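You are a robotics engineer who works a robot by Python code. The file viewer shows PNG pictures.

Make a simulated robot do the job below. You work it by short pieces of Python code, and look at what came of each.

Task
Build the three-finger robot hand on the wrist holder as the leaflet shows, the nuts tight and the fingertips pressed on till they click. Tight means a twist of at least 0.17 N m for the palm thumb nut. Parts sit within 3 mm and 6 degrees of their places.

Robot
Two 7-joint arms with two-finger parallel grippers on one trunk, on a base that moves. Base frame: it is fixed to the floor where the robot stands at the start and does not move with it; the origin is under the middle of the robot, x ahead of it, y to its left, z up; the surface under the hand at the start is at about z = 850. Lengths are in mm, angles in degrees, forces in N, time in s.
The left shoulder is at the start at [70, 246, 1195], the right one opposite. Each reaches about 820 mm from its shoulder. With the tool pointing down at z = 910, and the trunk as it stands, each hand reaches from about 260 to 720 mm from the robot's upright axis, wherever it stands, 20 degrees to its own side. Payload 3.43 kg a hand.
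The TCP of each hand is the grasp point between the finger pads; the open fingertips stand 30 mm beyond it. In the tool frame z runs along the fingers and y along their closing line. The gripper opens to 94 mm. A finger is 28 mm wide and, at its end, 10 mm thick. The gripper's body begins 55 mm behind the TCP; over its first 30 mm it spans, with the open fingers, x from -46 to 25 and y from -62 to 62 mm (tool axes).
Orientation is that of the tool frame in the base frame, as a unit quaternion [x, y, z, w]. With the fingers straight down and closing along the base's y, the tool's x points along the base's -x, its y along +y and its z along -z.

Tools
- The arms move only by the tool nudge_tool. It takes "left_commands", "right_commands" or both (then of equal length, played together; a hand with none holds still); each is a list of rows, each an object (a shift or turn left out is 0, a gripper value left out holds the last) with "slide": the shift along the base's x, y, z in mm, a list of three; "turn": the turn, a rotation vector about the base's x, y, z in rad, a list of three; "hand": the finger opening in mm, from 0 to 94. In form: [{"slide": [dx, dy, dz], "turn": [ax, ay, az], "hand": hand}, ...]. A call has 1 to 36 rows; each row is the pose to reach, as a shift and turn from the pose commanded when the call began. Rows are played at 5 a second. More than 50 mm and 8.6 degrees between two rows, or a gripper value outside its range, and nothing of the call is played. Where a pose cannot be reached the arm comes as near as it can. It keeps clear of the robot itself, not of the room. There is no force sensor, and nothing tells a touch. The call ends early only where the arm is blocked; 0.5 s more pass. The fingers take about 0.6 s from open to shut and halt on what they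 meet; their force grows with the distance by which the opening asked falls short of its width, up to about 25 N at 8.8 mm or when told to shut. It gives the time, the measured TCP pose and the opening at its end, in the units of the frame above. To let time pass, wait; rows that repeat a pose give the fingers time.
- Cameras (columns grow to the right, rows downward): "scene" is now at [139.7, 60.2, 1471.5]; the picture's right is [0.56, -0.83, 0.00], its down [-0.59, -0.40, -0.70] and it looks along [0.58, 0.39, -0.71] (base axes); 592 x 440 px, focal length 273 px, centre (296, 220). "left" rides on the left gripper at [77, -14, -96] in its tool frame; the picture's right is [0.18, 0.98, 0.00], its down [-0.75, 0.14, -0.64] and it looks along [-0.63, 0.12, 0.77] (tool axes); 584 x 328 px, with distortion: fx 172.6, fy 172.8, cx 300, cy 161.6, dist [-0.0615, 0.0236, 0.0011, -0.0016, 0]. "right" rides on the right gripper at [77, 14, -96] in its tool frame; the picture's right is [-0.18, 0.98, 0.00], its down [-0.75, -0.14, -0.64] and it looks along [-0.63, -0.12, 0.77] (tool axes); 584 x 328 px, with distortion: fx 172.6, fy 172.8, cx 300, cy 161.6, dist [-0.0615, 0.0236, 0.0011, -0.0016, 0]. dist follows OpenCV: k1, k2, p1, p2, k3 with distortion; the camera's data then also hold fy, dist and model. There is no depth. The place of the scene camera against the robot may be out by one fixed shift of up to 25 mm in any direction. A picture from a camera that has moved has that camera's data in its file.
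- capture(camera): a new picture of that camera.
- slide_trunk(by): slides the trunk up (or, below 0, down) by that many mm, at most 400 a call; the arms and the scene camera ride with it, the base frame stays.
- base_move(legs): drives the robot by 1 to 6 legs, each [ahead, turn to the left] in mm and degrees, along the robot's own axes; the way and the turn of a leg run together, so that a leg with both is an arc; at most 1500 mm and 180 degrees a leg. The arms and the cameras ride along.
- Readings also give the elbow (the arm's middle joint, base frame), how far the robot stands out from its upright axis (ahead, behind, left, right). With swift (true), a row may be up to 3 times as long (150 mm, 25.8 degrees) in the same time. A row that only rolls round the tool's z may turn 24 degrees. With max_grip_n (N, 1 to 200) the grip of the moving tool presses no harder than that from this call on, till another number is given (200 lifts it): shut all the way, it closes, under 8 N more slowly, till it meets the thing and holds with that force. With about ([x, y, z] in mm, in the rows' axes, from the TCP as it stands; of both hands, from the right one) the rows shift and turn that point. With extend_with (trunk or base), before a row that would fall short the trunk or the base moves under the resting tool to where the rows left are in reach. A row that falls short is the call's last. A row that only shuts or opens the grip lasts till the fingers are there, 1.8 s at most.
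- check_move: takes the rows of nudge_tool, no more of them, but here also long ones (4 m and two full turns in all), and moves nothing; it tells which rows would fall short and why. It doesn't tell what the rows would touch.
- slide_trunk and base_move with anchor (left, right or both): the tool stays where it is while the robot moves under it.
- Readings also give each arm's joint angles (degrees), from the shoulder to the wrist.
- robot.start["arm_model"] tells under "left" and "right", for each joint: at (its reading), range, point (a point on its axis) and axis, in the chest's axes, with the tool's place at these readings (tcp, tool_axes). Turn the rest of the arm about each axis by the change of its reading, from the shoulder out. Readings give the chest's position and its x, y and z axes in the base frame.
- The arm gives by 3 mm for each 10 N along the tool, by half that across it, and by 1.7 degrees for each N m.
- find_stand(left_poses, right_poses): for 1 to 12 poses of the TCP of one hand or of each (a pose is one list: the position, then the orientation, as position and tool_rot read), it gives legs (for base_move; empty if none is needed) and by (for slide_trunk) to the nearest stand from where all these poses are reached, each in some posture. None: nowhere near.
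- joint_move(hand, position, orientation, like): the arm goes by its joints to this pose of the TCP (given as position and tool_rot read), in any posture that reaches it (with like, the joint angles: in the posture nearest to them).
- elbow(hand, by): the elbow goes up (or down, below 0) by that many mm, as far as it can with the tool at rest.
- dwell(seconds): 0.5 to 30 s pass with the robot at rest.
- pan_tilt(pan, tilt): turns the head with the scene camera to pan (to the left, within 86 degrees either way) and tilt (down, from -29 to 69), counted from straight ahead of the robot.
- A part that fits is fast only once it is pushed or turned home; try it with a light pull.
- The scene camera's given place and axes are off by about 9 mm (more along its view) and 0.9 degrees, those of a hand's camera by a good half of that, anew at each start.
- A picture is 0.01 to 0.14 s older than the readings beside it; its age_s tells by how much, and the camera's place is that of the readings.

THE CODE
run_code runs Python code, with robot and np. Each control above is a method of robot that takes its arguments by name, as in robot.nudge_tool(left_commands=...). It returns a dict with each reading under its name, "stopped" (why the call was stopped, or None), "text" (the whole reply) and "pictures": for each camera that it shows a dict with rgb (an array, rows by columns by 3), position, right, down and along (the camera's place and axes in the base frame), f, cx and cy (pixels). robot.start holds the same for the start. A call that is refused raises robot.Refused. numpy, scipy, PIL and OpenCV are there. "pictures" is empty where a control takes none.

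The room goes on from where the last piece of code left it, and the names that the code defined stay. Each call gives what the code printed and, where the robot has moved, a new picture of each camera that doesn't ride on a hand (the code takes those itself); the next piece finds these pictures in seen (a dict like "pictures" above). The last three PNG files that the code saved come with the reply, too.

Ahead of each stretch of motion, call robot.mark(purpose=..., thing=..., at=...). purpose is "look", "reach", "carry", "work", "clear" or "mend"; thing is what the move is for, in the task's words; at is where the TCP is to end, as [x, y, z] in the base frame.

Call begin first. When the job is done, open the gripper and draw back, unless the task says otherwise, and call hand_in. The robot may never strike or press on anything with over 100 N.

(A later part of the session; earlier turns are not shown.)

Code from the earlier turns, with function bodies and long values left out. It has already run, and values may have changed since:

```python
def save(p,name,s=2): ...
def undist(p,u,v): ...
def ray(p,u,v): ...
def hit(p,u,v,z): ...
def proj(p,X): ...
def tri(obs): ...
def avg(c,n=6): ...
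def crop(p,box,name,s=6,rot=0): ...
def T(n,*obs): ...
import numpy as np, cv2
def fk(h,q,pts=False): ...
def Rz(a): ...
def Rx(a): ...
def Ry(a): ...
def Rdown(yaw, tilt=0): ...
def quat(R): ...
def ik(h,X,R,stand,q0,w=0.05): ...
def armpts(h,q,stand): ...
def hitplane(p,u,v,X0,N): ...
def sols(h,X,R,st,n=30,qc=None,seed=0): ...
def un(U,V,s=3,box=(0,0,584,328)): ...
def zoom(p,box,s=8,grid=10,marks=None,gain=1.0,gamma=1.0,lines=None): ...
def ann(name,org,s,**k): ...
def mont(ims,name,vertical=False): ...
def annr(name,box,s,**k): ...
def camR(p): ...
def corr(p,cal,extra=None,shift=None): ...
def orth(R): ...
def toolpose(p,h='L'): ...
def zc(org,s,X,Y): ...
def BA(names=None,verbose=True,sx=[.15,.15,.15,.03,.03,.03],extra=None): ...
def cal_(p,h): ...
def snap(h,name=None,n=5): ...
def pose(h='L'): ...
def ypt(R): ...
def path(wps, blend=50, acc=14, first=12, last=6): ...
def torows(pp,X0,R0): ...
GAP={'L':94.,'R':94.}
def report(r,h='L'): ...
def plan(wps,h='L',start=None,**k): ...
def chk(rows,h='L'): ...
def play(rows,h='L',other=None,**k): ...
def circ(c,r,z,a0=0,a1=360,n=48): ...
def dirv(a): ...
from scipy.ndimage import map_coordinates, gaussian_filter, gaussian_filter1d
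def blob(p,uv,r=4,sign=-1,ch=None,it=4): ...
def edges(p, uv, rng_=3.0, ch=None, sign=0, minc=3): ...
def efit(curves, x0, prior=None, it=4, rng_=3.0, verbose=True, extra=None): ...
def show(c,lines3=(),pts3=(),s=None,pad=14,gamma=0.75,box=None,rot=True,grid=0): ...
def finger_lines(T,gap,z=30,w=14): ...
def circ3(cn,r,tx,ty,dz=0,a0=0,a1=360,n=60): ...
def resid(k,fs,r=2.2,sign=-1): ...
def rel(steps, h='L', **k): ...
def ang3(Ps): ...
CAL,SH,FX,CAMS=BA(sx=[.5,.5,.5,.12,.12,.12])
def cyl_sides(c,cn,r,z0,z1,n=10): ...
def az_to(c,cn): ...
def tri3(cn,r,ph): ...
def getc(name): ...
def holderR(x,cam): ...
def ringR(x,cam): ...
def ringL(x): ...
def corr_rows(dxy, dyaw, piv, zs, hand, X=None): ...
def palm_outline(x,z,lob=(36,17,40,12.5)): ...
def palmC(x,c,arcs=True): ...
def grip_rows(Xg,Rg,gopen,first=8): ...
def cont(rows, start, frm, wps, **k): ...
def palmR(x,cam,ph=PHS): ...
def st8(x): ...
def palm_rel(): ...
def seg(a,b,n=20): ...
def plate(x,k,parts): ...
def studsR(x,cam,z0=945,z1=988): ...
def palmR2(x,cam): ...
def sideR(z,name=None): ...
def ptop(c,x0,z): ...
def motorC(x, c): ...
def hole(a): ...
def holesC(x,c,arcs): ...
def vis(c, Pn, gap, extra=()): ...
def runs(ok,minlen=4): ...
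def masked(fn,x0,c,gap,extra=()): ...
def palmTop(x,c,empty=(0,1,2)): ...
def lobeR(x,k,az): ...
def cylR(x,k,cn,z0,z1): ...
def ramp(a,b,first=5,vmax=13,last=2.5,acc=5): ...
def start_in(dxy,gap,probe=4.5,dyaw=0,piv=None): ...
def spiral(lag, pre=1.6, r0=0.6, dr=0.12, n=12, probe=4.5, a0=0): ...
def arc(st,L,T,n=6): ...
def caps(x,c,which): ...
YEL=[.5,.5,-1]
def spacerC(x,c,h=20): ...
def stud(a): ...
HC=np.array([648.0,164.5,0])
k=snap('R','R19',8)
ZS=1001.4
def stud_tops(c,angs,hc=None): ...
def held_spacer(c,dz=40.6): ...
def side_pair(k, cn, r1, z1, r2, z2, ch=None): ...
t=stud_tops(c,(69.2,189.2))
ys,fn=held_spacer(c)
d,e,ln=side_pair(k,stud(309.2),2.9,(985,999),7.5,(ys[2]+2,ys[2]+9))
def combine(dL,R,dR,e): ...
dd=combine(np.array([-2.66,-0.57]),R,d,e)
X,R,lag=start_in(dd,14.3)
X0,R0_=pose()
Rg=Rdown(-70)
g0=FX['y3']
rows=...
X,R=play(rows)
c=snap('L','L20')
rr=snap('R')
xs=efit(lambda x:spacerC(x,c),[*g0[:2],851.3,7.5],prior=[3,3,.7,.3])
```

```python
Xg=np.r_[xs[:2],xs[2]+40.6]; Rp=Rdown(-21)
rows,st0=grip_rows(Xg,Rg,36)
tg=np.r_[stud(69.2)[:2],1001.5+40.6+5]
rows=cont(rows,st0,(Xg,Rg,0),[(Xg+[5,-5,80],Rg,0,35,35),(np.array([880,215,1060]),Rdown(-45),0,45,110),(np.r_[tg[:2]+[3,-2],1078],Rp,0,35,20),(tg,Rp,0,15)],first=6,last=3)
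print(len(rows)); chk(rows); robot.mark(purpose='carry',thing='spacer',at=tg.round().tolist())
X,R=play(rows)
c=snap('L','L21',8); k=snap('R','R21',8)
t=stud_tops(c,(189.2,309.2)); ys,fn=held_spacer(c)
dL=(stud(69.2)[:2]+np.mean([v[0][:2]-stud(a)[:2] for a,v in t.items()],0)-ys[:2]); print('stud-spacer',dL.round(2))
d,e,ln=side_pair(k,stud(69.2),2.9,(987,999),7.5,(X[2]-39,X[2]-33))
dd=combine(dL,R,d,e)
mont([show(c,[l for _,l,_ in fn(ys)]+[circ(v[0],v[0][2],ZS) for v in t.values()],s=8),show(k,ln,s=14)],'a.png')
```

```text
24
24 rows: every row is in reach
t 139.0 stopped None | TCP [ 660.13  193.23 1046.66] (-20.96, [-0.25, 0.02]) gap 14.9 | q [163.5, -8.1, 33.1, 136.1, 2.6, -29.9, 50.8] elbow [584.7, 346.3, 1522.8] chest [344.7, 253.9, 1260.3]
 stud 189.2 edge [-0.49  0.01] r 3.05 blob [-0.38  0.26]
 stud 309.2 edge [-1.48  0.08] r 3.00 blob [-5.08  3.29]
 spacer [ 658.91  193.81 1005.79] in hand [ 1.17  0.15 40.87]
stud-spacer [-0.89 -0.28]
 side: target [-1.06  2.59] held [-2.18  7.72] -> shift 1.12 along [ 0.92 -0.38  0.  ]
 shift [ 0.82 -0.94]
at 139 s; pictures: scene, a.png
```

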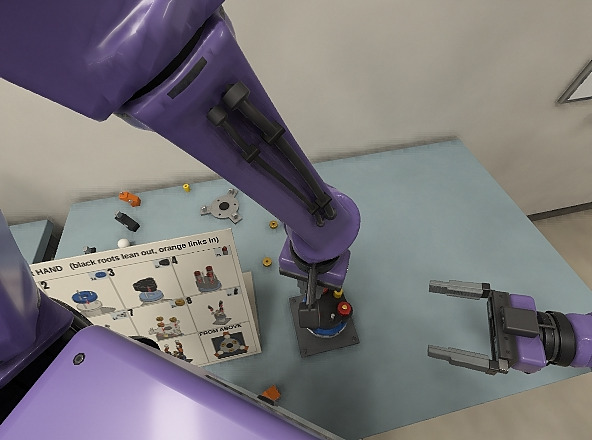

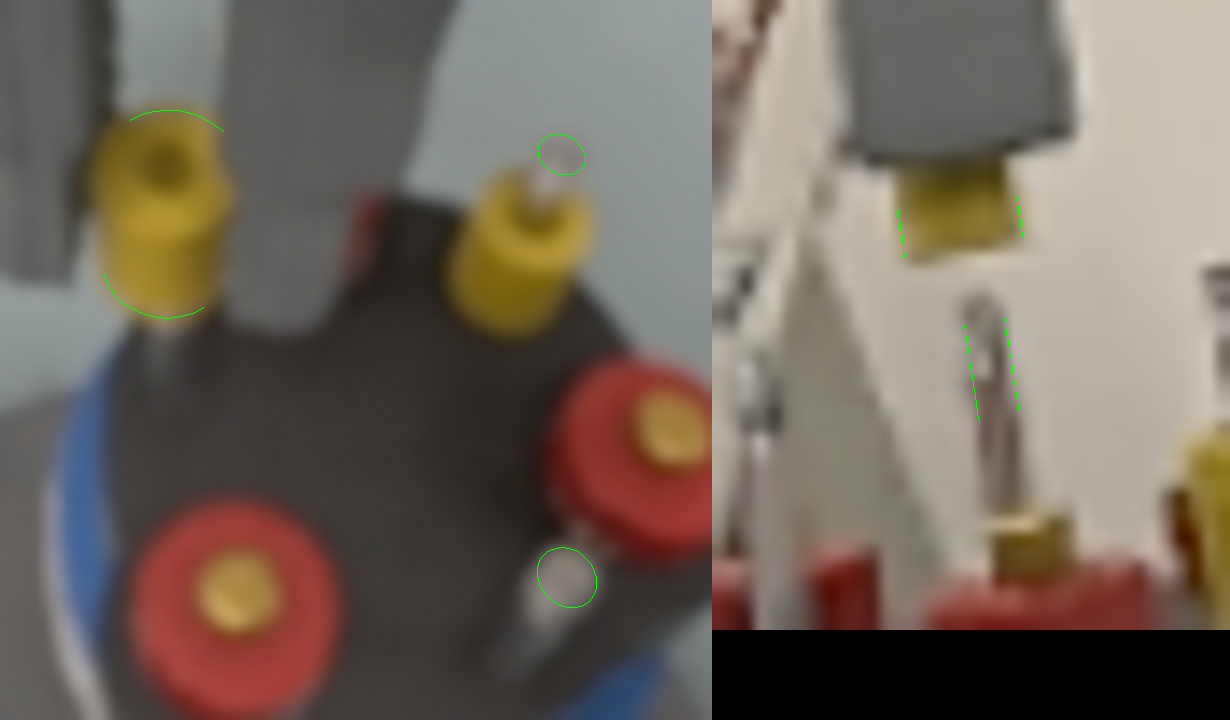

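```python
def profile(c,cn,l,zs,half=8,ch=(1/3,1/3,1/3)):
    g=c['rgb'].astype(float)@np.array(ch); s=np.arange(-half,half+.01,0.1); out=[]
    for z in zs:
        uv=proj(c,np.r_[cn[:2],z]+s[:,None]*l); out.append(map_coordinates(g,[uv[:,1],uv[:,0]],order=3))
    return s,np.mean(out,0)
def symc(s,pr,w):
    best=[]
    for s0 in np.arange(-3,3.01,0.05):
        d=np.linspace(0.3,w,30); a=np.interp(s0+d,s,pr); b=np.interp(s0-d,s,pr); df=a-b; df=df-np.dot(df,d)/np.dot(d,d)*d*0.5
        best.append(((df**2).sum()/((a+b)/2).var(),s0))
    return min(best)[1]
l=R[:,1]
s_,pr=profile(c,ys,l,np.arange(972,981,1.)); print(pr[::8].round()); print('shank',symc(s_,pr,5))
s_,pr=profile(c,ys,l,np.arange(1008,1020,1.),half=14,ch=YEL); print('spacer',symc(s_,pr,9))
y=efit(lambda x:[(c,ll,{}) for ll in cyl_sides(c,ys+x[0]*l,x[1],972,981,8)],[0,3],prior=[2,.5],rng_=2)
```

```text
[29. 28. 28. 28. 28. 30. 33. 37. 41. 46. 50. 50. 47. 41. 37. 35. 38. 48.
 63. 82. 99.]
shank 0.09999999999998899
spacer 0.8499999999999863
fit [1.24 2.93] med|r| px 0.15 n 10
at 139 s; pictures: none, as the robot has not moved
```

```python
X,R,lag=start_in(1.05*e[:2],12.3)
if lag<2:
    X,R=rel([([0,0,z],0) for z in ramp(0,1006.5-X[2])])
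c=snap('L'); rr=snap('R')
mont([show(c,box=(200,20,400,180),s=4,gamma=0.5),show(rr,box=(240,0,360,130),s=6)],'a.png')
```

```text
t 140.3 stopped None | TCP [ 661.36  192.76 1033.29] (-21.17, [-0.15, -0.33]) gap 14.9 | q [160.8, -9.7, 32.3, 135.6, 1.7, -26.7, 49.6] elbow [591.6, 339.0, 1519.0] chest [343.4, 254.8, 1259.9]
lag 3.43
at 140 s; pictures: scene, a.png
```

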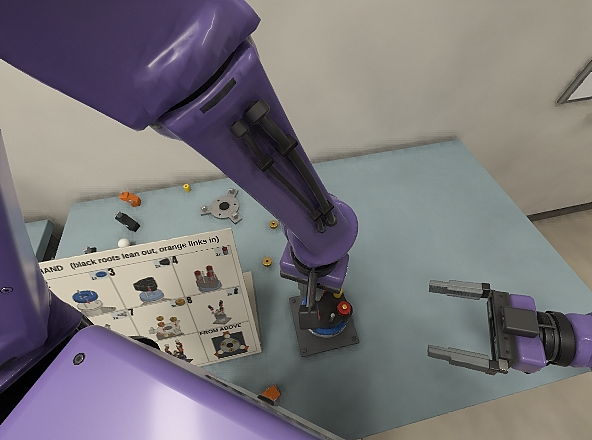

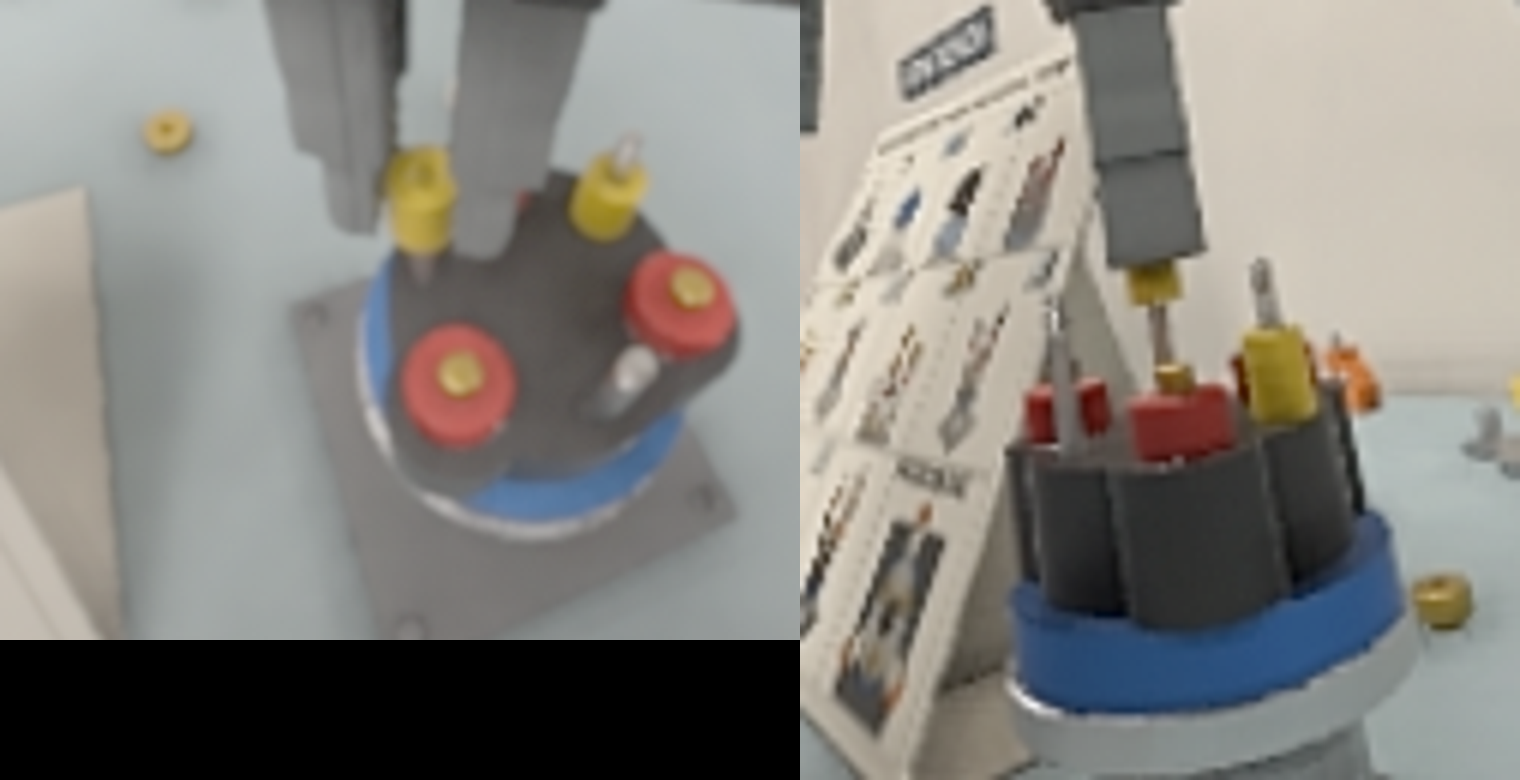

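```python
c=snap('L',None,10); k=snap('R',None,10); X,R=c['T']
ys,fn=held_spacer(c); l=R[:,1]
d,e,ln=side_pair(k,stud(69.2),2.8,(984,990),7.5,(994.5,1001))
for zs,ch,w,nm in [(np.arange(969,980,1.),(1/3,1/3,1/3),5,'shank'),(np.arange(969,980,1.),(1,0,-1),5,'shank colour'),(np.arange(989,994,1.),YEL,8,'spacer')]:
    s_,pr=profile(c,ys,l,zs,half=12,ch=ch); print(nm,symc(s_,pr,w),pr[40:201:8].round())
t=stud_tops(c,(189.2,309.2)); print((stud(69.2)[:2]+np.mean([v[0][:2]-stud(a)[:2] for a,v in t.items()],0)-ys[:2]).round(2))
mont([show(c,[l_ for _,l_,_ in fn(ys)]+cyl_sides(c,ys,3,965,990),s=14,gamma=.6),show(k,ln,s=14)],'a.png')
```

```text
spacer [659.76 193.24 992.92] in hand [ 1.65  0.13 40.37]
 side: target [-1.68  2.75] held [-1.26  7.71] -> shift -0.43 along [ 0.92 -0.38  0.  ]
shank 0.3999999999999879 [28. 25. 23. 23. 26. 31. 39. 46. 53. 57. 60. 60. 58. 53. 48. 43. 40. 39.
 47. 62. 82.]
shank colour 0.9999999999999858 [  5.   6.   7.   9.  12.  17.  22.  27.  31.  34.  36.  38.  38.  37.
  35.  31.  25.  17.   6.  -3. -10.]
spacer 1.0499999999999856 [12. 22. 34. 47. 58. 66. 73. 78. 82. 87. 90. 94. 96. 97. 96. 95. 91. 83.
 69. 52. 35.]
 stud 189.2 edge [ 0.1  -0.18] r 3.13 blob [ 0.73 -0.53]
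 stud 309.2 edge [-0.27 -0.25] r 2.86 blob [-3.99  3.09]
[-0.84  0.03]
at 140 s; pictures: a.png
```

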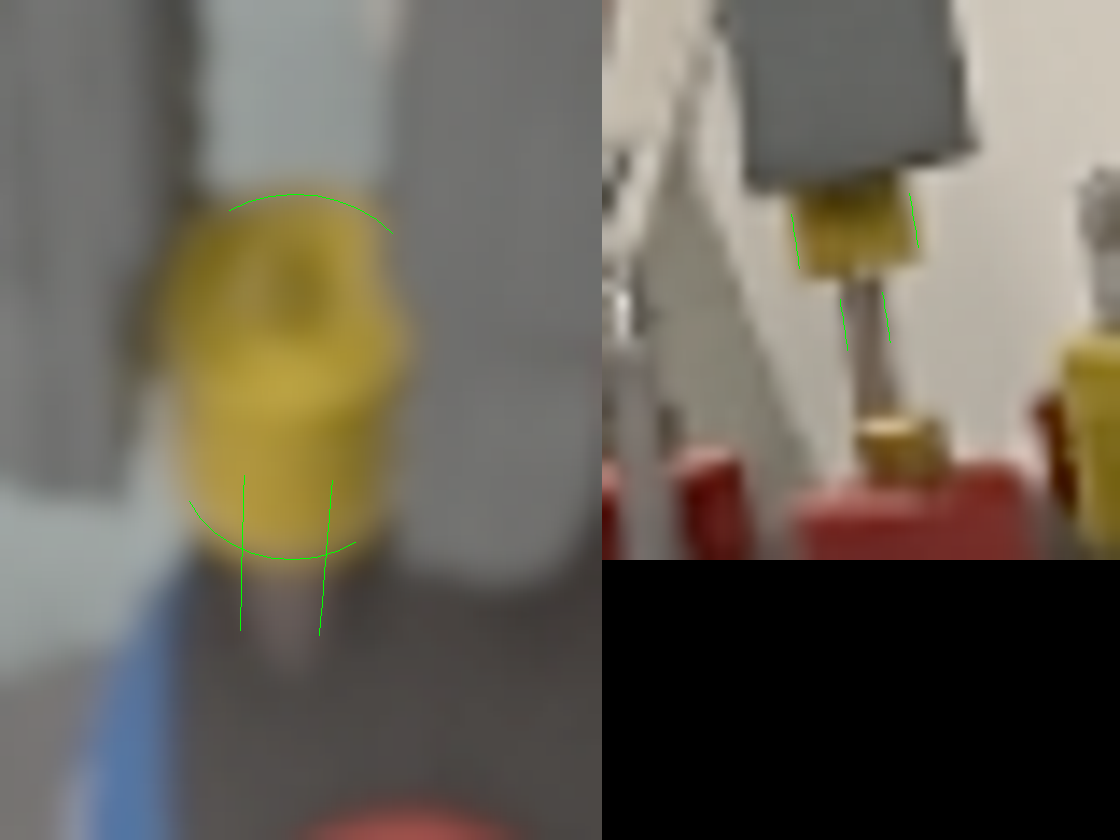

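```python
def spiral(lag,cen=(0,0,0),pre=1.3,r0=0.5,dr=0.12,n=8,probe=4.5,a0=0):
    Xa,_=pose(); up=lag-pre; cen=np.r_[np.array(cen,float)[:2],0]; g=GAP['L']
    steps=[([0,0,lag+0.3],g),(cen+[0,0,lag+0.3],g),(cen+[0,0,up],g)]+[(cen+(r0+dr*i)*dirv(a0+72*i)+[0,0,up],g) for i in range(n)]+[(cen+[0,0,up-0.5],g),(cen+[0,0,lag-probe],g)]
    X,R=rel(steps); lag2=probe-(Xa[2]-X[2]); print('lag %.2f'%lag2); return X,R,lag2
X,R,lag=spiral(lag,-0.55*e,n=6,a0=70)
if lag<2:
    X,R=rel([([0,0,z],0) for z in ramp(0,1006.5-X[2])])
c=snap('L'); rr=snap('R')
mont([show(c,box=(200,20,400,180),s=4,gamma=0.5),show(rr,box=(240,0,360,130),s=6)],'a.png')
```

```text
t 142.9 stopped None | TCP [ 661.46  192.8  1033.21] (-21.16, [-0.2, -0.32]) gap 14.9 | q [160.8, -9.7, 32.2, 135.6, 1.7, -26.8, 49.5] elbow [593.8, 337.3, 1518.9] chest [343.3, 254.7, 1259.8]
lag 4.42
at 143 s; pictures: scene, a.png
```

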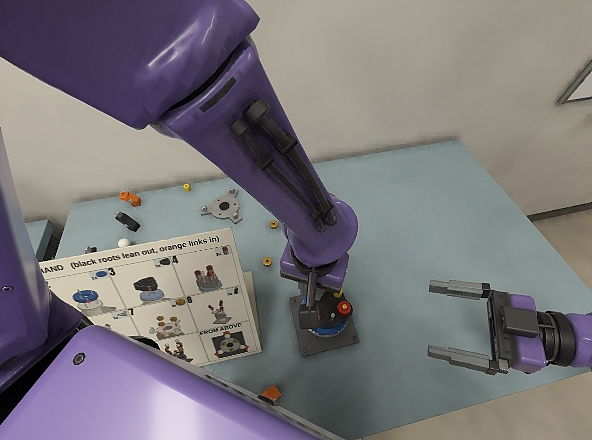

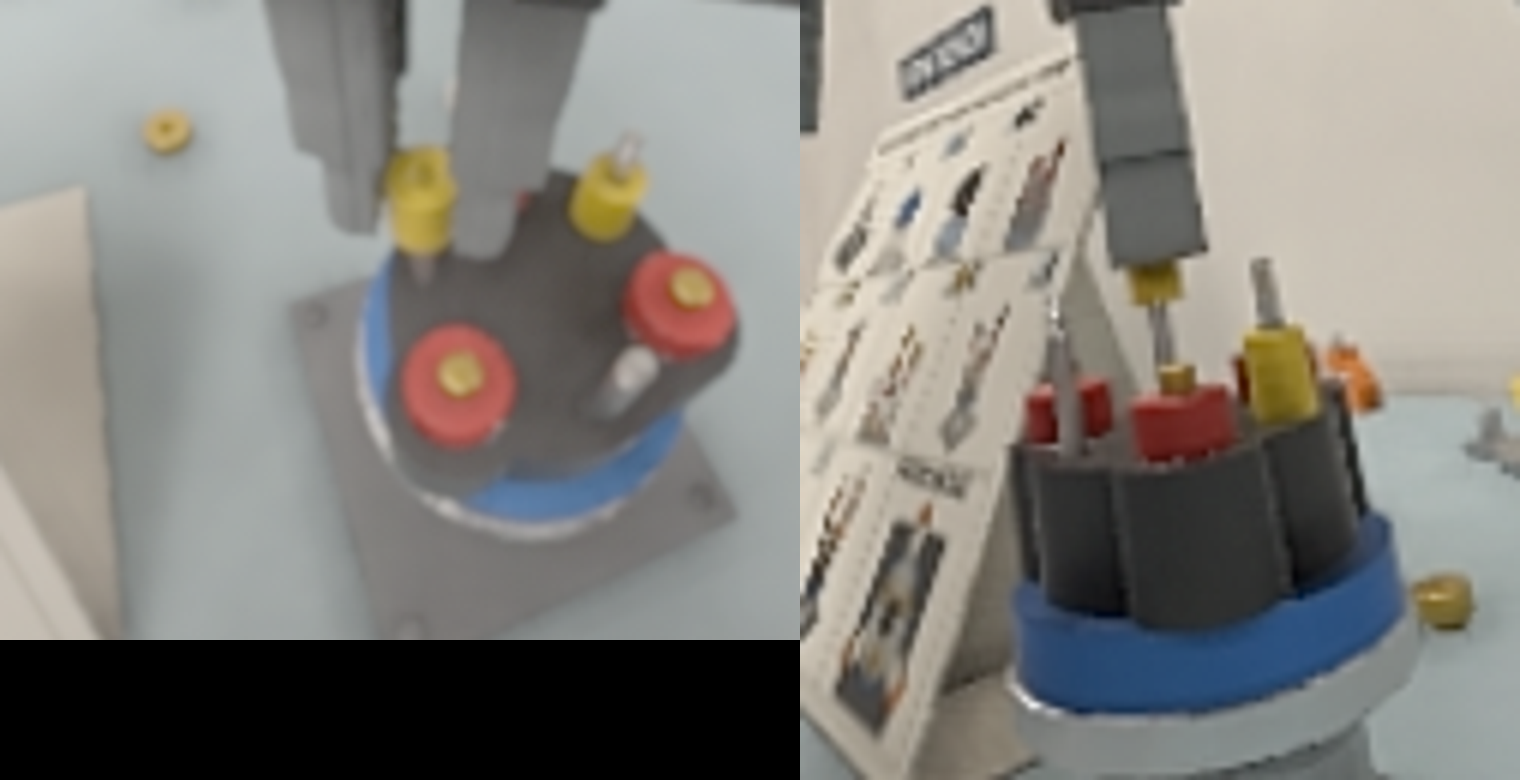

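```python
robot.mark(purpose='mend',thing='spacer',at=[661,192,1036])
l=R[:,1]
X,R=rel([([0,0,5],0),(-0.3*l+[0,0,7.5],0),(-0.3*l+[0,0,7.5],0),(-0.3*l+[0,0,6.3],0)])
c=snap('L',None,10); k=snap('R',None,10); X,R=c['T']
ys,fn=held_spacer(c)
d,e,ln=side_pair(k,stud(69.2),2.8,(984,991),7.5,(996.5,1003))
s_,pr=profile(c,ys,l,np.arange(969,980,1.),half=12); print('shank',symc(s_,pr,5),pr[40:201:8].round())
t=stud_tops(c,(189.2,309.2)); dL=(stud(69.2)[:2]+np.mean([v[0][:2]-stud(a)[:2] for a,v in t.items()],0)-ys[:2]); print(dL.round(2),dL@l[:2])
mont([show(c,[l_ for _,l_,_ in fn(ys)]+cyl_sides(c,ys,3,965,990),s=14,gamma=.6),show(k,ln,s=14)],'a.png')
```

```text
t 143.9 stopped None | TCP [ 662.19  192.92 1035.81] (-21.16, [-0.31, -0.07]) gap 14.9 | q [161.3, -9.5, 32.5, 135.6, 2.0, -27.5, 49.8] elbow [589.8, 340.0, 1521.3] chest [345.0, 254.8, 1259.7]
 spacer [660.47 193.48 995.48] in hand [1.620e+00 3.000e-02 4.034e+01]
 side: target [-1.64  2.98] held [-1.38  7.5 ] -> shift -0.26 along [ 0.92 -0.38  0.  ]
shank 0.44999999999998774 [26. 25. 23. 23. 25. 31. 37. 41. 45. 47. 50. 51. 51. 47. 41. 36. 33. 33.
 39. 54. 74.]
 stud 189.2 edge [0.86 0.08] r 3.09 blob [1.24 0.08]
 stud 309.2 edge [-0.65  1.18] r 3.23 blob [-3.7  3.8]
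[-1.36  0.63] 0.09762075830249065
at 144 s; pictures: scene, a.png
```

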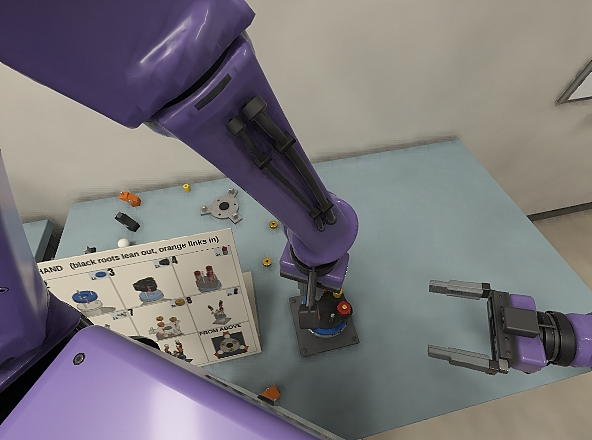

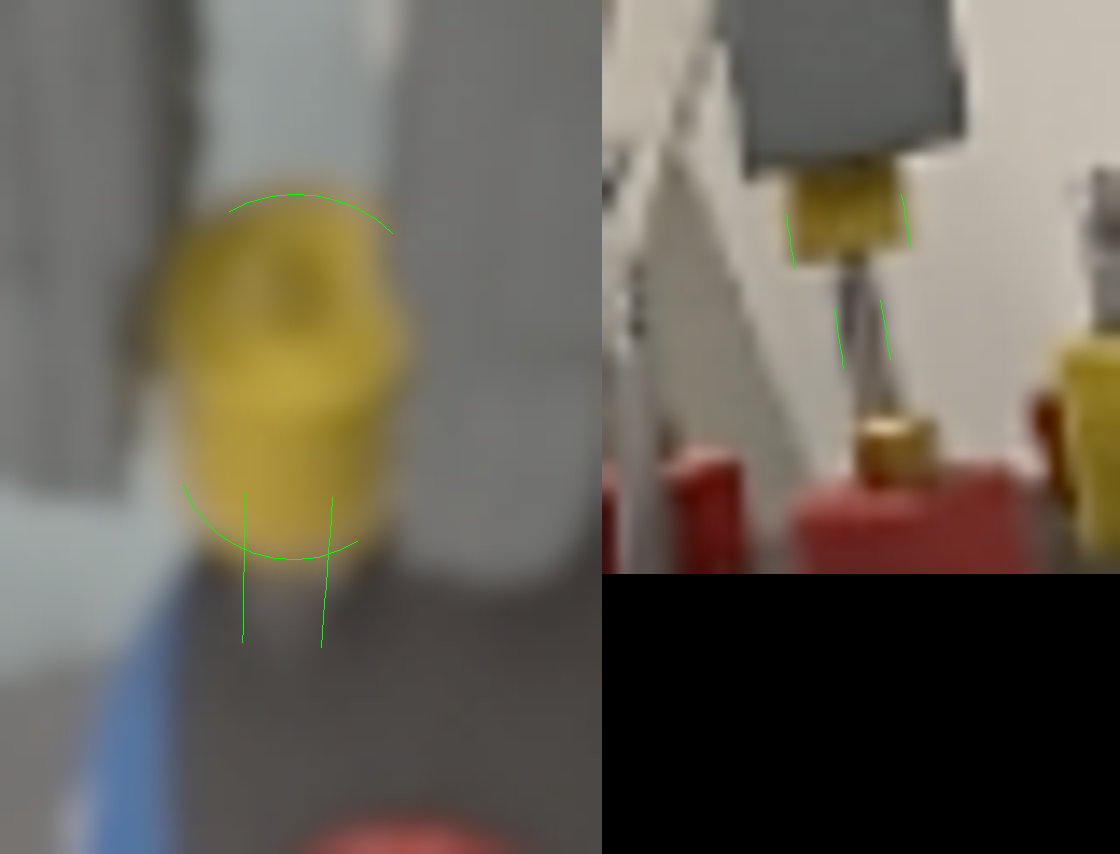

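```python
def search(gap,cen=(0,0,0),pre=1.0,r0=0.8,dr=0.13,n=10,probe=4.5,a0=0):
    Xa,_=pose(); cen=np.r_[np.array(cen,float)[:2],0]; g=GAP['L']; z=-(gap+pre)
    steps=[(cen+[0,0,-gap*0.6],g),(cen+[0,0,z],g)]+[(cen+(r0+dr*i)*dirv(a0+72*i)+[0,0,z],g) for i in range(n)]+[(cen+[0,0,z-0.5],g),(cen+[0,0,-gap-probe],g)]
    X,R=rel(steps); lag2=gap+probe-(Xa[2]-X[2]); print('lag %.2f'%lag2); return X,R,lag2
robot.mark(purpose='carry',thing='spacer',at=[661,193,1006])
X,R,lag=search(2.3,-0.35*e,a0=160)
if lag<2:
    X,R=rel([([0,0,z],0) for z in ramp(0,1006.0-X[2])])
c=snap('L'); rr=snap('R')
mont([show(c,box=(200,20,400,180),s=4,gamma=0.5),show(rr,box=(240,0,360,130),s=6)],'a.png')
```

```text
t 147.1 stopped None | TCP [ 660.64  193.86 1027.12] (-21.07, [-0.23, -0.12]) gap 14.9 | q [160.2, -10.4, 32.3, 135.7, 1.7, -25.6, 49.3] elbow [594.0, 332.4, 1519.7] chest [345.3, 254.6, 1259.7]
lag -1.89
t 148.0 stopped None | TCP [ 659.78  193.83 1007.42] (-21.15, [-0.32, -0.19]) gap 14.9 | q [156.5, -13.1, 31.4, 134.9, 0.6, -21.3, 48.2] elbow [598.5, 316.8, 1507.3] chest [345.3, 254.4, 1259.7]
at 148 s; pictures: scene, a.png
```

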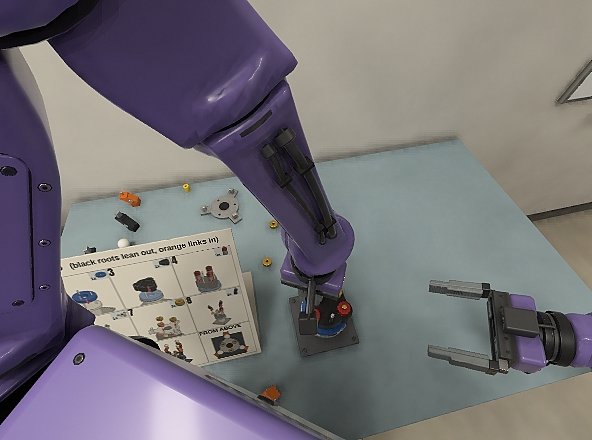

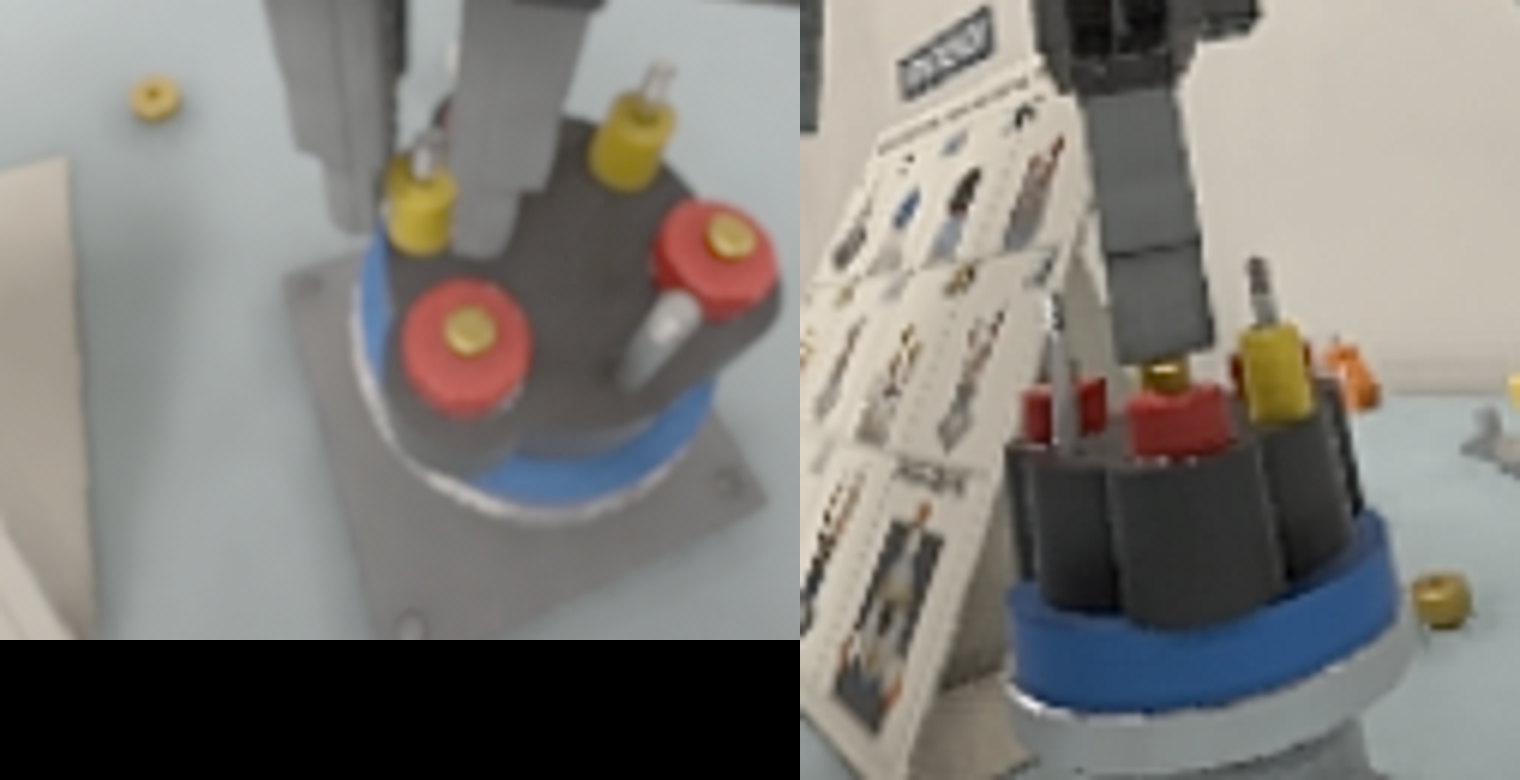

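```python
X0,R0_=pose(); GAP['L']=24
Rg=Rdown(9,20); g0=np.array([1066.2,537.4,871.3]); Xg=np.r_[(g0-11*dirv(9))[:2],889.3]
tgA=np.r_[(stud(189.2)-11*dirv(9))[:2],1003.2]
print(robot.find_stand(left_poses=[[*Xg]+quat(Rg),[*tgA]+quat(Rg),[*(tgA+[0,0,70])]+quat(Rg)])['text'])
rows=[dict(slide=[0,0,-0.5],hand=24)]+plan([(X0+[0,0,52],R0_,24,35,12),(np.array([870,215,1065]),Rdown(-5,8),36,45,110),(Xg+[-25,-25,100],Rg,36,45,50),(Xg+[-3,0,28],Rg,36,30)],first=8,last=3)
chk(rows); robot.mark(purpose='reach',thing='spacer',at=Xg.round().tolist())
X,R=play(rows)
c=snap('L','L22'); rr=snap('R')
xs=efit(lambda x:spacerC(x,c),[*g0[:2],851.3,7.5],prior=[3,3,.7,.3])
mont([show(c,[l_ for _,l_,_ in spacerC(xs,c)]+[seg(np.array([1093,538,851.3])-60*dirv(99),np.array([1093,538,851.3])+60*dirv(99))],s=7,pad=30),show(rr,box=(200,25,350,115),s=7)],'a.png')
```

```text
legs: []
by: -100.0
20 rows: every row is in reach
t 152.8 stopped None | TCP [1052.53  536.55  918.53] (8.88, [19.66, 3.27]) gap 36.3 | q [122.5, 35.4, -14.1, 83.4, -16.5, -15.1, 19.2] elbow [782.4, 512.5, 1360.5] chest [345.4, 255.2, 1260.1]
fit [1066.16  538.13  850.93    7.51] med|r| px 0.11 n 46
at 153 s; pictures: scene
```

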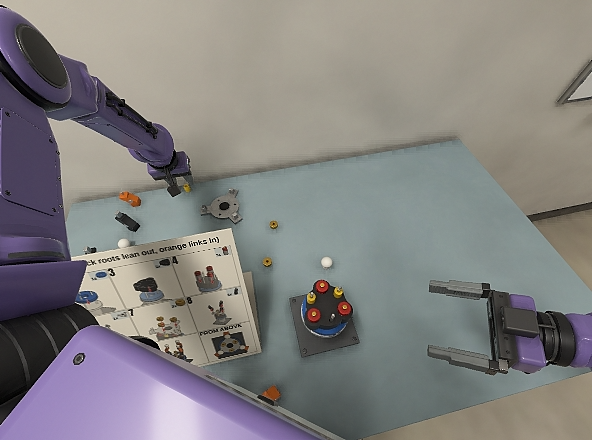

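```python
show(c,[l_ for _,l_,_ in spacerC(xs,c)],box=(200,40,400,200),s=5).save('a.png')
Xg=np.r_[(np.r_[xs[:2],0]-11*dirv(9))[:2],xs[2]+38]
for yw in (9,-21,-50):
    Rp=Rdown(yw,20); tgA=np.r_[(stud(189.2)-11*dirv(yw))[:2],1001.5+38+5]
    rows,st0=grip_rows(Xg,Rg,36)
    rows=cont(rows,st0,(Xg,Rg,0),[(Xg+[-15,-3,85],Rg,0,35,40),(np.array([880,190,1065]),Rdown((yw+9)/2,20),0,45,110),(np.r_[tgA[:2]+[3,0],1080],Rp,0,35,20),(tgA,Rp,0,15),(tgA-[0,0,42],Rp,0,30)],first=6,last=10)
    print(yw); chk(rows)
```

```text
9
29 rows: every row is in reach
-21
29 rows: every row is in reach
-50
29 rows: left hand would fall short: row 23, 24, 25, 26, 27, 28, 29 (row 23: joint 1, 4 at its end (1 is at the shoulder); short by 19.0 mm and 2.0 degrees; the last pose is in reach with the trunk moved by -200.0 mm; with extend_with the robot looks for a place from which the rows are in reach)
at 153 s; pictures: scene, a.png
```

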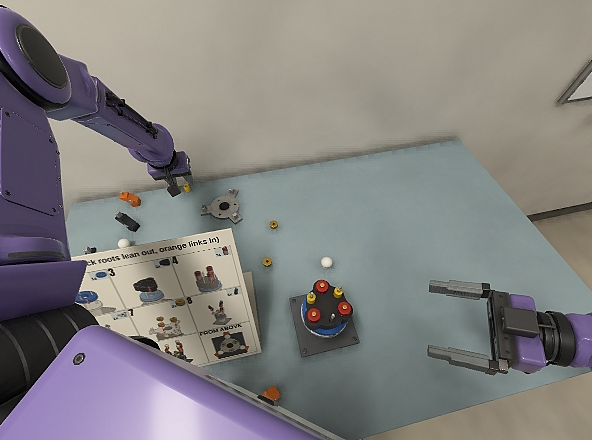

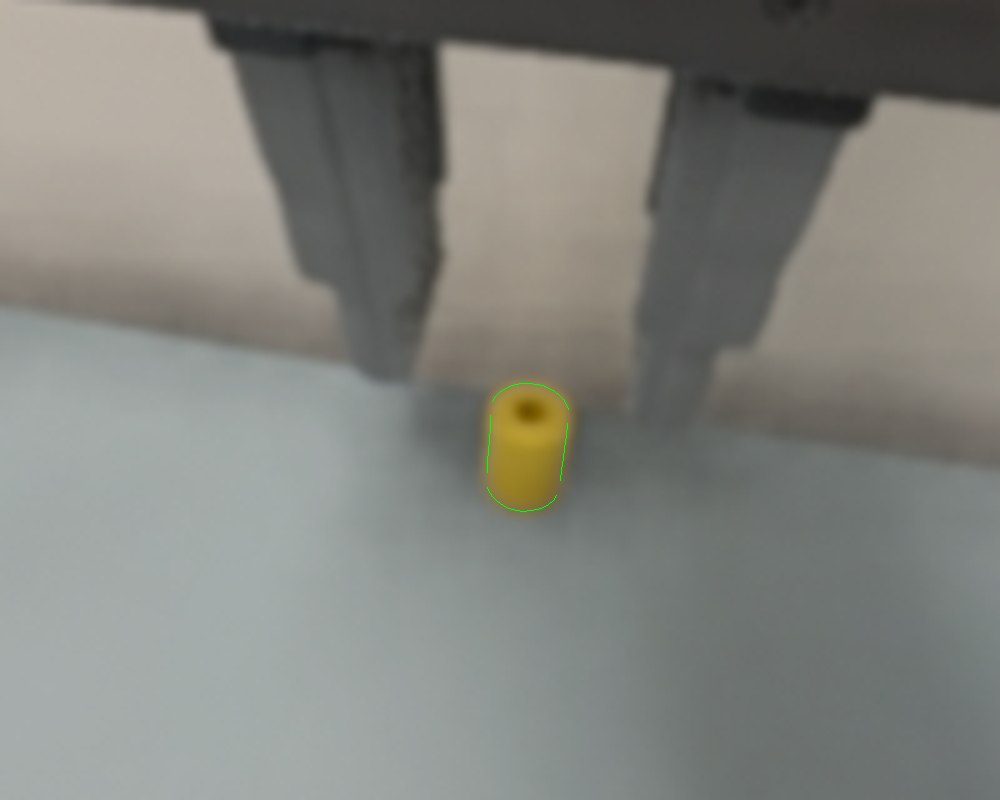

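```python
Rp=Rg; tg=np.r_[(stud(189.2)-11*dirv(9))[:2],1001.5+38+5]
rows,st0=grip_rows(Xg,Rg,36)
rows=cont(rows,st0,(Xg,Rg,0),[(Xg+[-15,-3,85],Rg,0,35,40),(np.array([880,190,1065]),Rg,0,45,110),(np.r_[tg[:2]+[3,0],1080],Rp,0,35,20),(tg,Rp,0,15)],first=6,last=3)
robot.mark(purpose='carry',thing='spacer',at=tg.round().tolist())
X,R=play(rows)
c=snap('L','L23',8); k=snap('R','R23',8)
p0=X+11*dirv(9)-[0,0,38]
fn=masked(lambda x:spacerC([*x[:3],7.5],c),p0,c,15); ys=efit(fn,p0,prior=[2,2,.7]); print(ys-p0)
l=R[:,1]
s_,pr=profile(c,ys,l,np.arange(975,995,1.),half=12); print('shank',symc(s_,pr,5),pr[40:201:8].round())
y=efit(lambda x:[(c,ll,{}) for ll in cyl_sides(c,ys+x[0]*l,x[1],972,994,14)],[0,3],prior=[2,.5],rng_=2)
d,e,ln=side_pair(k,stud(189.2),2.9,(980,992),7.5,(X[2]-37,X[2]-33))
mont([show(c,[l_ for _,l_,_ in fn(ys)]+cyl_sides(c,ys+y[0]*l,3,965,1001),s=10,gamma=.6,pad=25),show(k,ln,s=14)],'a.png')
```

```text
t 160.0 stopped None | TCP [ 606.48  155.86 1042.35] (9.2, [19.28, 3.03]) gap 15.0 | q [157.4, -13.0, 57.1, 133.6, -44.9, -45.8, 154.2] elbow [585.5, 313.8, 1508.3] chest [344.7, 255.0, 1259.8]
fit [ 617.52  157.94 1005.31] med|r| px 0.13 n 22
[0.17463729 0.36219473 0.9608559 ]
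shank 1.799999999999983 [23. 24. 24. 24. 24. 23. 23. 29. 43. 61. 76. 83. 84. 82. 77. 69. 57. 43.
 35. 32. 32.]
fit [1.84 3.03] med|r| px 0.03 n 30
 side: target [-1.84  3.36] held [0.13 8.71] -> shift -1.97 along [ 0.95 -0.3   0.  ]
at 160 s; pictures: scene, a.png
```

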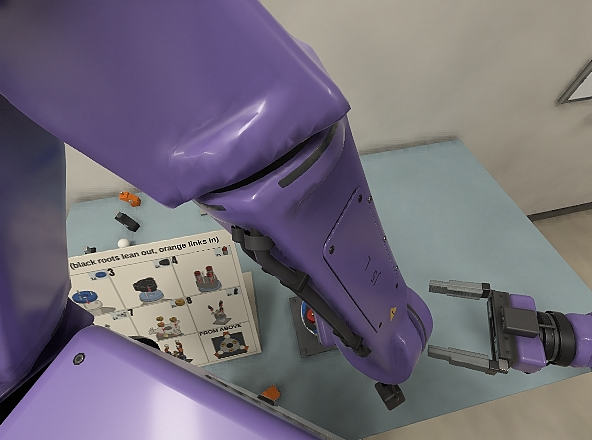

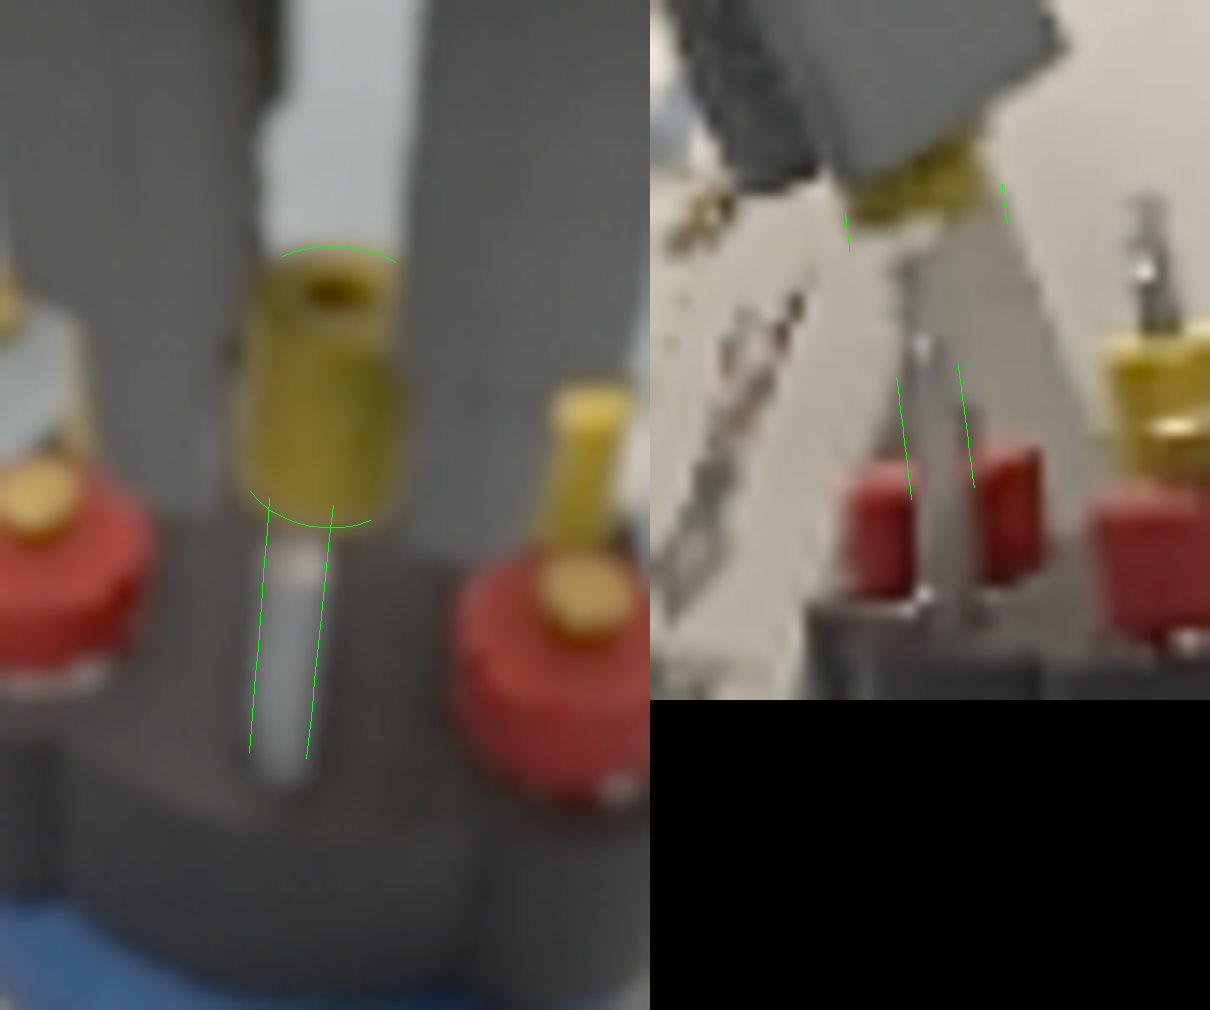

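```python
cn=stud(189.2)
for zz in (1006,1007,1008,1009,1010):
    s_,pr=profile(k,cn,e,[zz],half=14,ch=YEL); w=np.clip(pr-0.5*(pr.max()+np.median(pr[:15])),0,None)>0; print(zz,pr.max().round(),s_[w].min().round(2),s_[w].max().round(2),s_[w].mean().round(2))
for zz in ([972,974,976],[982,984,986,988,990]):
    s_,pr=profile(k,cn,e,zz,half=8); print(pr[::6].round())
print(s_[::6].round(1))
b=efit(lambda x:studsR(x,k,968,976)[:2],[-1.5,3],prior=[3,.3],rng_=1.5)
pC=efit(lambda x:[(k,l_,{}) for a in (69.2,309.2) for l_ in cyl_sides(k,stud(a)+x[0]*e,x[1],988,999,10)],[-1.5,2.8],prior=[3,.3],rng_=1.5)
```

```text
1006 28.0 -0.5 5.9 2.7
1007 38.0 -4.9 6.5 0.8
1008 49.0 -6.0 6.6 0.3
1009 57.0 -6.1 6.7 0.3
1010 60.0 -5.1 6.9 0.9
[25. 18. 14. 24. 47. 69. 76. 71. 65. 63. 63. 62. 58. 53. 45. 36. 29. 23.
 20. 21. 24. 26. 28. 27. 24. 24. 32.]
[106.  99.  92.  86.  81.  79.  78.  80.  85.  90.  92.  92.  90.  86.
  80.  76.  76.  81.  89.  97. 103. 105. 104. 103. 102. 101.  99.]
[-8.  -7.4 -6.8 -6.2 -5.6 -5.  -4.4 -3.8 -3.2 -2.6 -2.  -1.4 -0.8 -0.2
  0.4  1.   1.6  2.2  2.8  3.4  4.   4.6  5.2  5.8  6.4  7.   7.6]
fit [-2.41  3.23] med|r| px 0.15 n 50
fit [-1.91  2.78] med|r| px 0.09 n 39
at 160 s; pictures: none, as the robot has not moved
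```

```python
X,R=rel(corr_rows([-0.65,1.76],0,X,[-1.5,-4.5,-8,-10.8],0))
c=snap('L',None,8); k=snap('R',None,8)
p0=X+11*dirv(9)-[0,0,37]
fn=masked(lambda x:spacerC([*x[:3],7.5],c),p0,c,15); ys=efit(fn,p0,prior=[2,2,.7]); print(ys-p0)
y=efit(lambda x:[(c,ll,{}) for ll in cyl_sides(c,ys+x[0]*l,x[1],970,985,14)],[0,3],prior=[2,.5],rng_=2)
for zz in (995,996,997,998,999,1000):
    s_,pr=profile(k,cn,e,[zz],half=14,ch=YEL); w=np.clip(pr-0.5*(pr.max()+np.median(pr[:15])),0,None)>0; print(zz,pr.max().round(),s_[w].min().round(2),s_[w].max().round(2),s_[w].mean().round(2))
pC=efit(lambda x:[(k,l_,{}) for a in (69.2,309.2) for l_ in cyl_sides(k,stud(a)+x[0]*e,x[1],988,999,10)],[-1.5,2.8],prior=[3,.3],rng_=1.5)
mont([show(c,[l_ for _,l_,_ in fn(ys)]+cyl_sides(c,ys+y[0]*l,3,965,990),s=10,gamma=.6,pad=25),show(k,cyl_sides(k,cn+pC[0]*e,3,975,990)+cyl_sides(k,cn+pC[0]*e,7.5,994,1002),s=16,pad=10)],'a.png')
```

```text
t 161.2 stopped None | TCP [ 607.9   157.74 1030.73] (9.09, [19.27, 3.03]) gap 15.0 | q [157.2, -15.0, 56.4, 133.7, -46.5, -43.4, 155.0] elbow [580.4, 306.5, 1505.3] chest [345.3, 255.0, 1259.8]
fit [618.58 159.76 994.11] med|r| px 0.16 n 17
[-0.19059833  0.29856439  0.3805766 ]
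fit [-0.16  3.07] med|r| px 0.05 n 30
995 21.0 -14.0 -13.7 -13.85
996 23.0 -9.5 -5.5 -7.5
997 29.0 -9.0 4.8 -2.68
998 38.0 -9.2 5.9 -1.65
999 47.0 -9.2 6.3 -1.45
1000 51.0 -9.0 6.7 -1.15
fit [-1.56  2.75] med|r| px 0.12 n 40
at 161 s; pictures: scene, a.png
```

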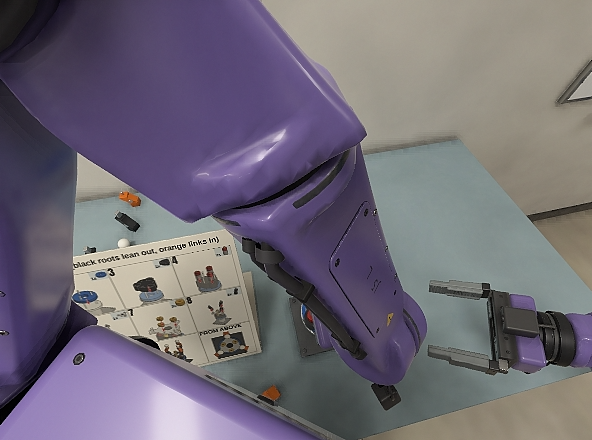

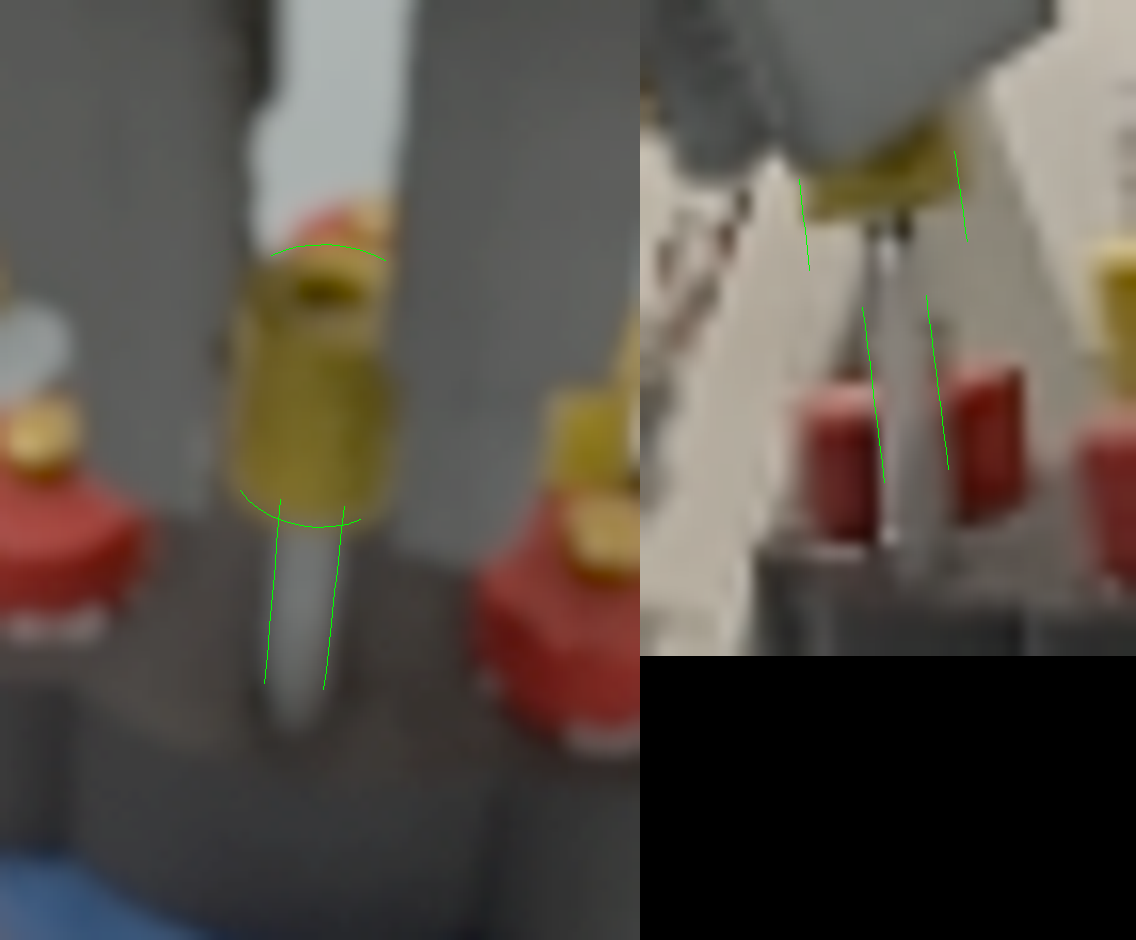

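```python
X,R,lag=start_in([-0.2,-0.15],3.2)
if lag<2:
    X,R=rel([([0,0,z],0) for z in ramp(0,1002.3-X[2])])
c=snap('L'); rr=snap('R')
mont([show(c,box=(200,20,400,180),s=4,gamma=0.5),show(rr,box=(240,0,360,130),s=6)],'a.png')
# the plate (spider), from the earlier close pictures
sp=np.mean([FX[f] for f in ('shA','shB','shC')],0); phs_,_=ang3([FX[f] for f in ('shA','shB','shC')]); print(sp,phs_)
def spider_lines(cx,cy,z,ph,Rd=38,Ra=70,w=12,rp=55,hp=6,zp=14):
    cn=np.array([cx,cy,z]); out=[]
    for j in range(3):
        a=ph+60+120*j; u,v=dirv(a),dirv(a+90)
        out+=[circ(cn,Rd,z,a+20,a+100,14),np.array([cn+np.sqrt(Rd**2-w**2)*u+w*v,cn+Ra*u+w*v,cn+Ra*u-w*v,cn+np.sqrt(Rd**2-w**2)*u-w*v]),np.array([cn+(rp+i*hp)*u+j_*hp*v+[0,0,zp] for i,j_ in [(1,1),(1,-1),(-1,-1),(-1,1),(1,1)]]),circ(cn+31*dirv(a-60),3.3,z,0,360,12)]
    return out
mont([show(getc(nm),spider_lines(*sp,phs_),s=7,gamma=1) for nm in ('L4','L5')],'b.png')
```

```text
t 162.2 stopped None | TCP [ 607.14  158.46 1029.23] (9.34, [19.96, 3.01]) gap 15.0 | q [154.6, -14.4, 56.6, 133.6, -49.9, -45.8, 159.2] elbow [593.7, 301.8, 1500.6] chest [343.5, 255.0, 1259.1]
lag 6.19
[987.91521342 416.49357536 859.21999487] 39.85167778188579
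at 162 s; pictures: scene, a.png, b.png
```

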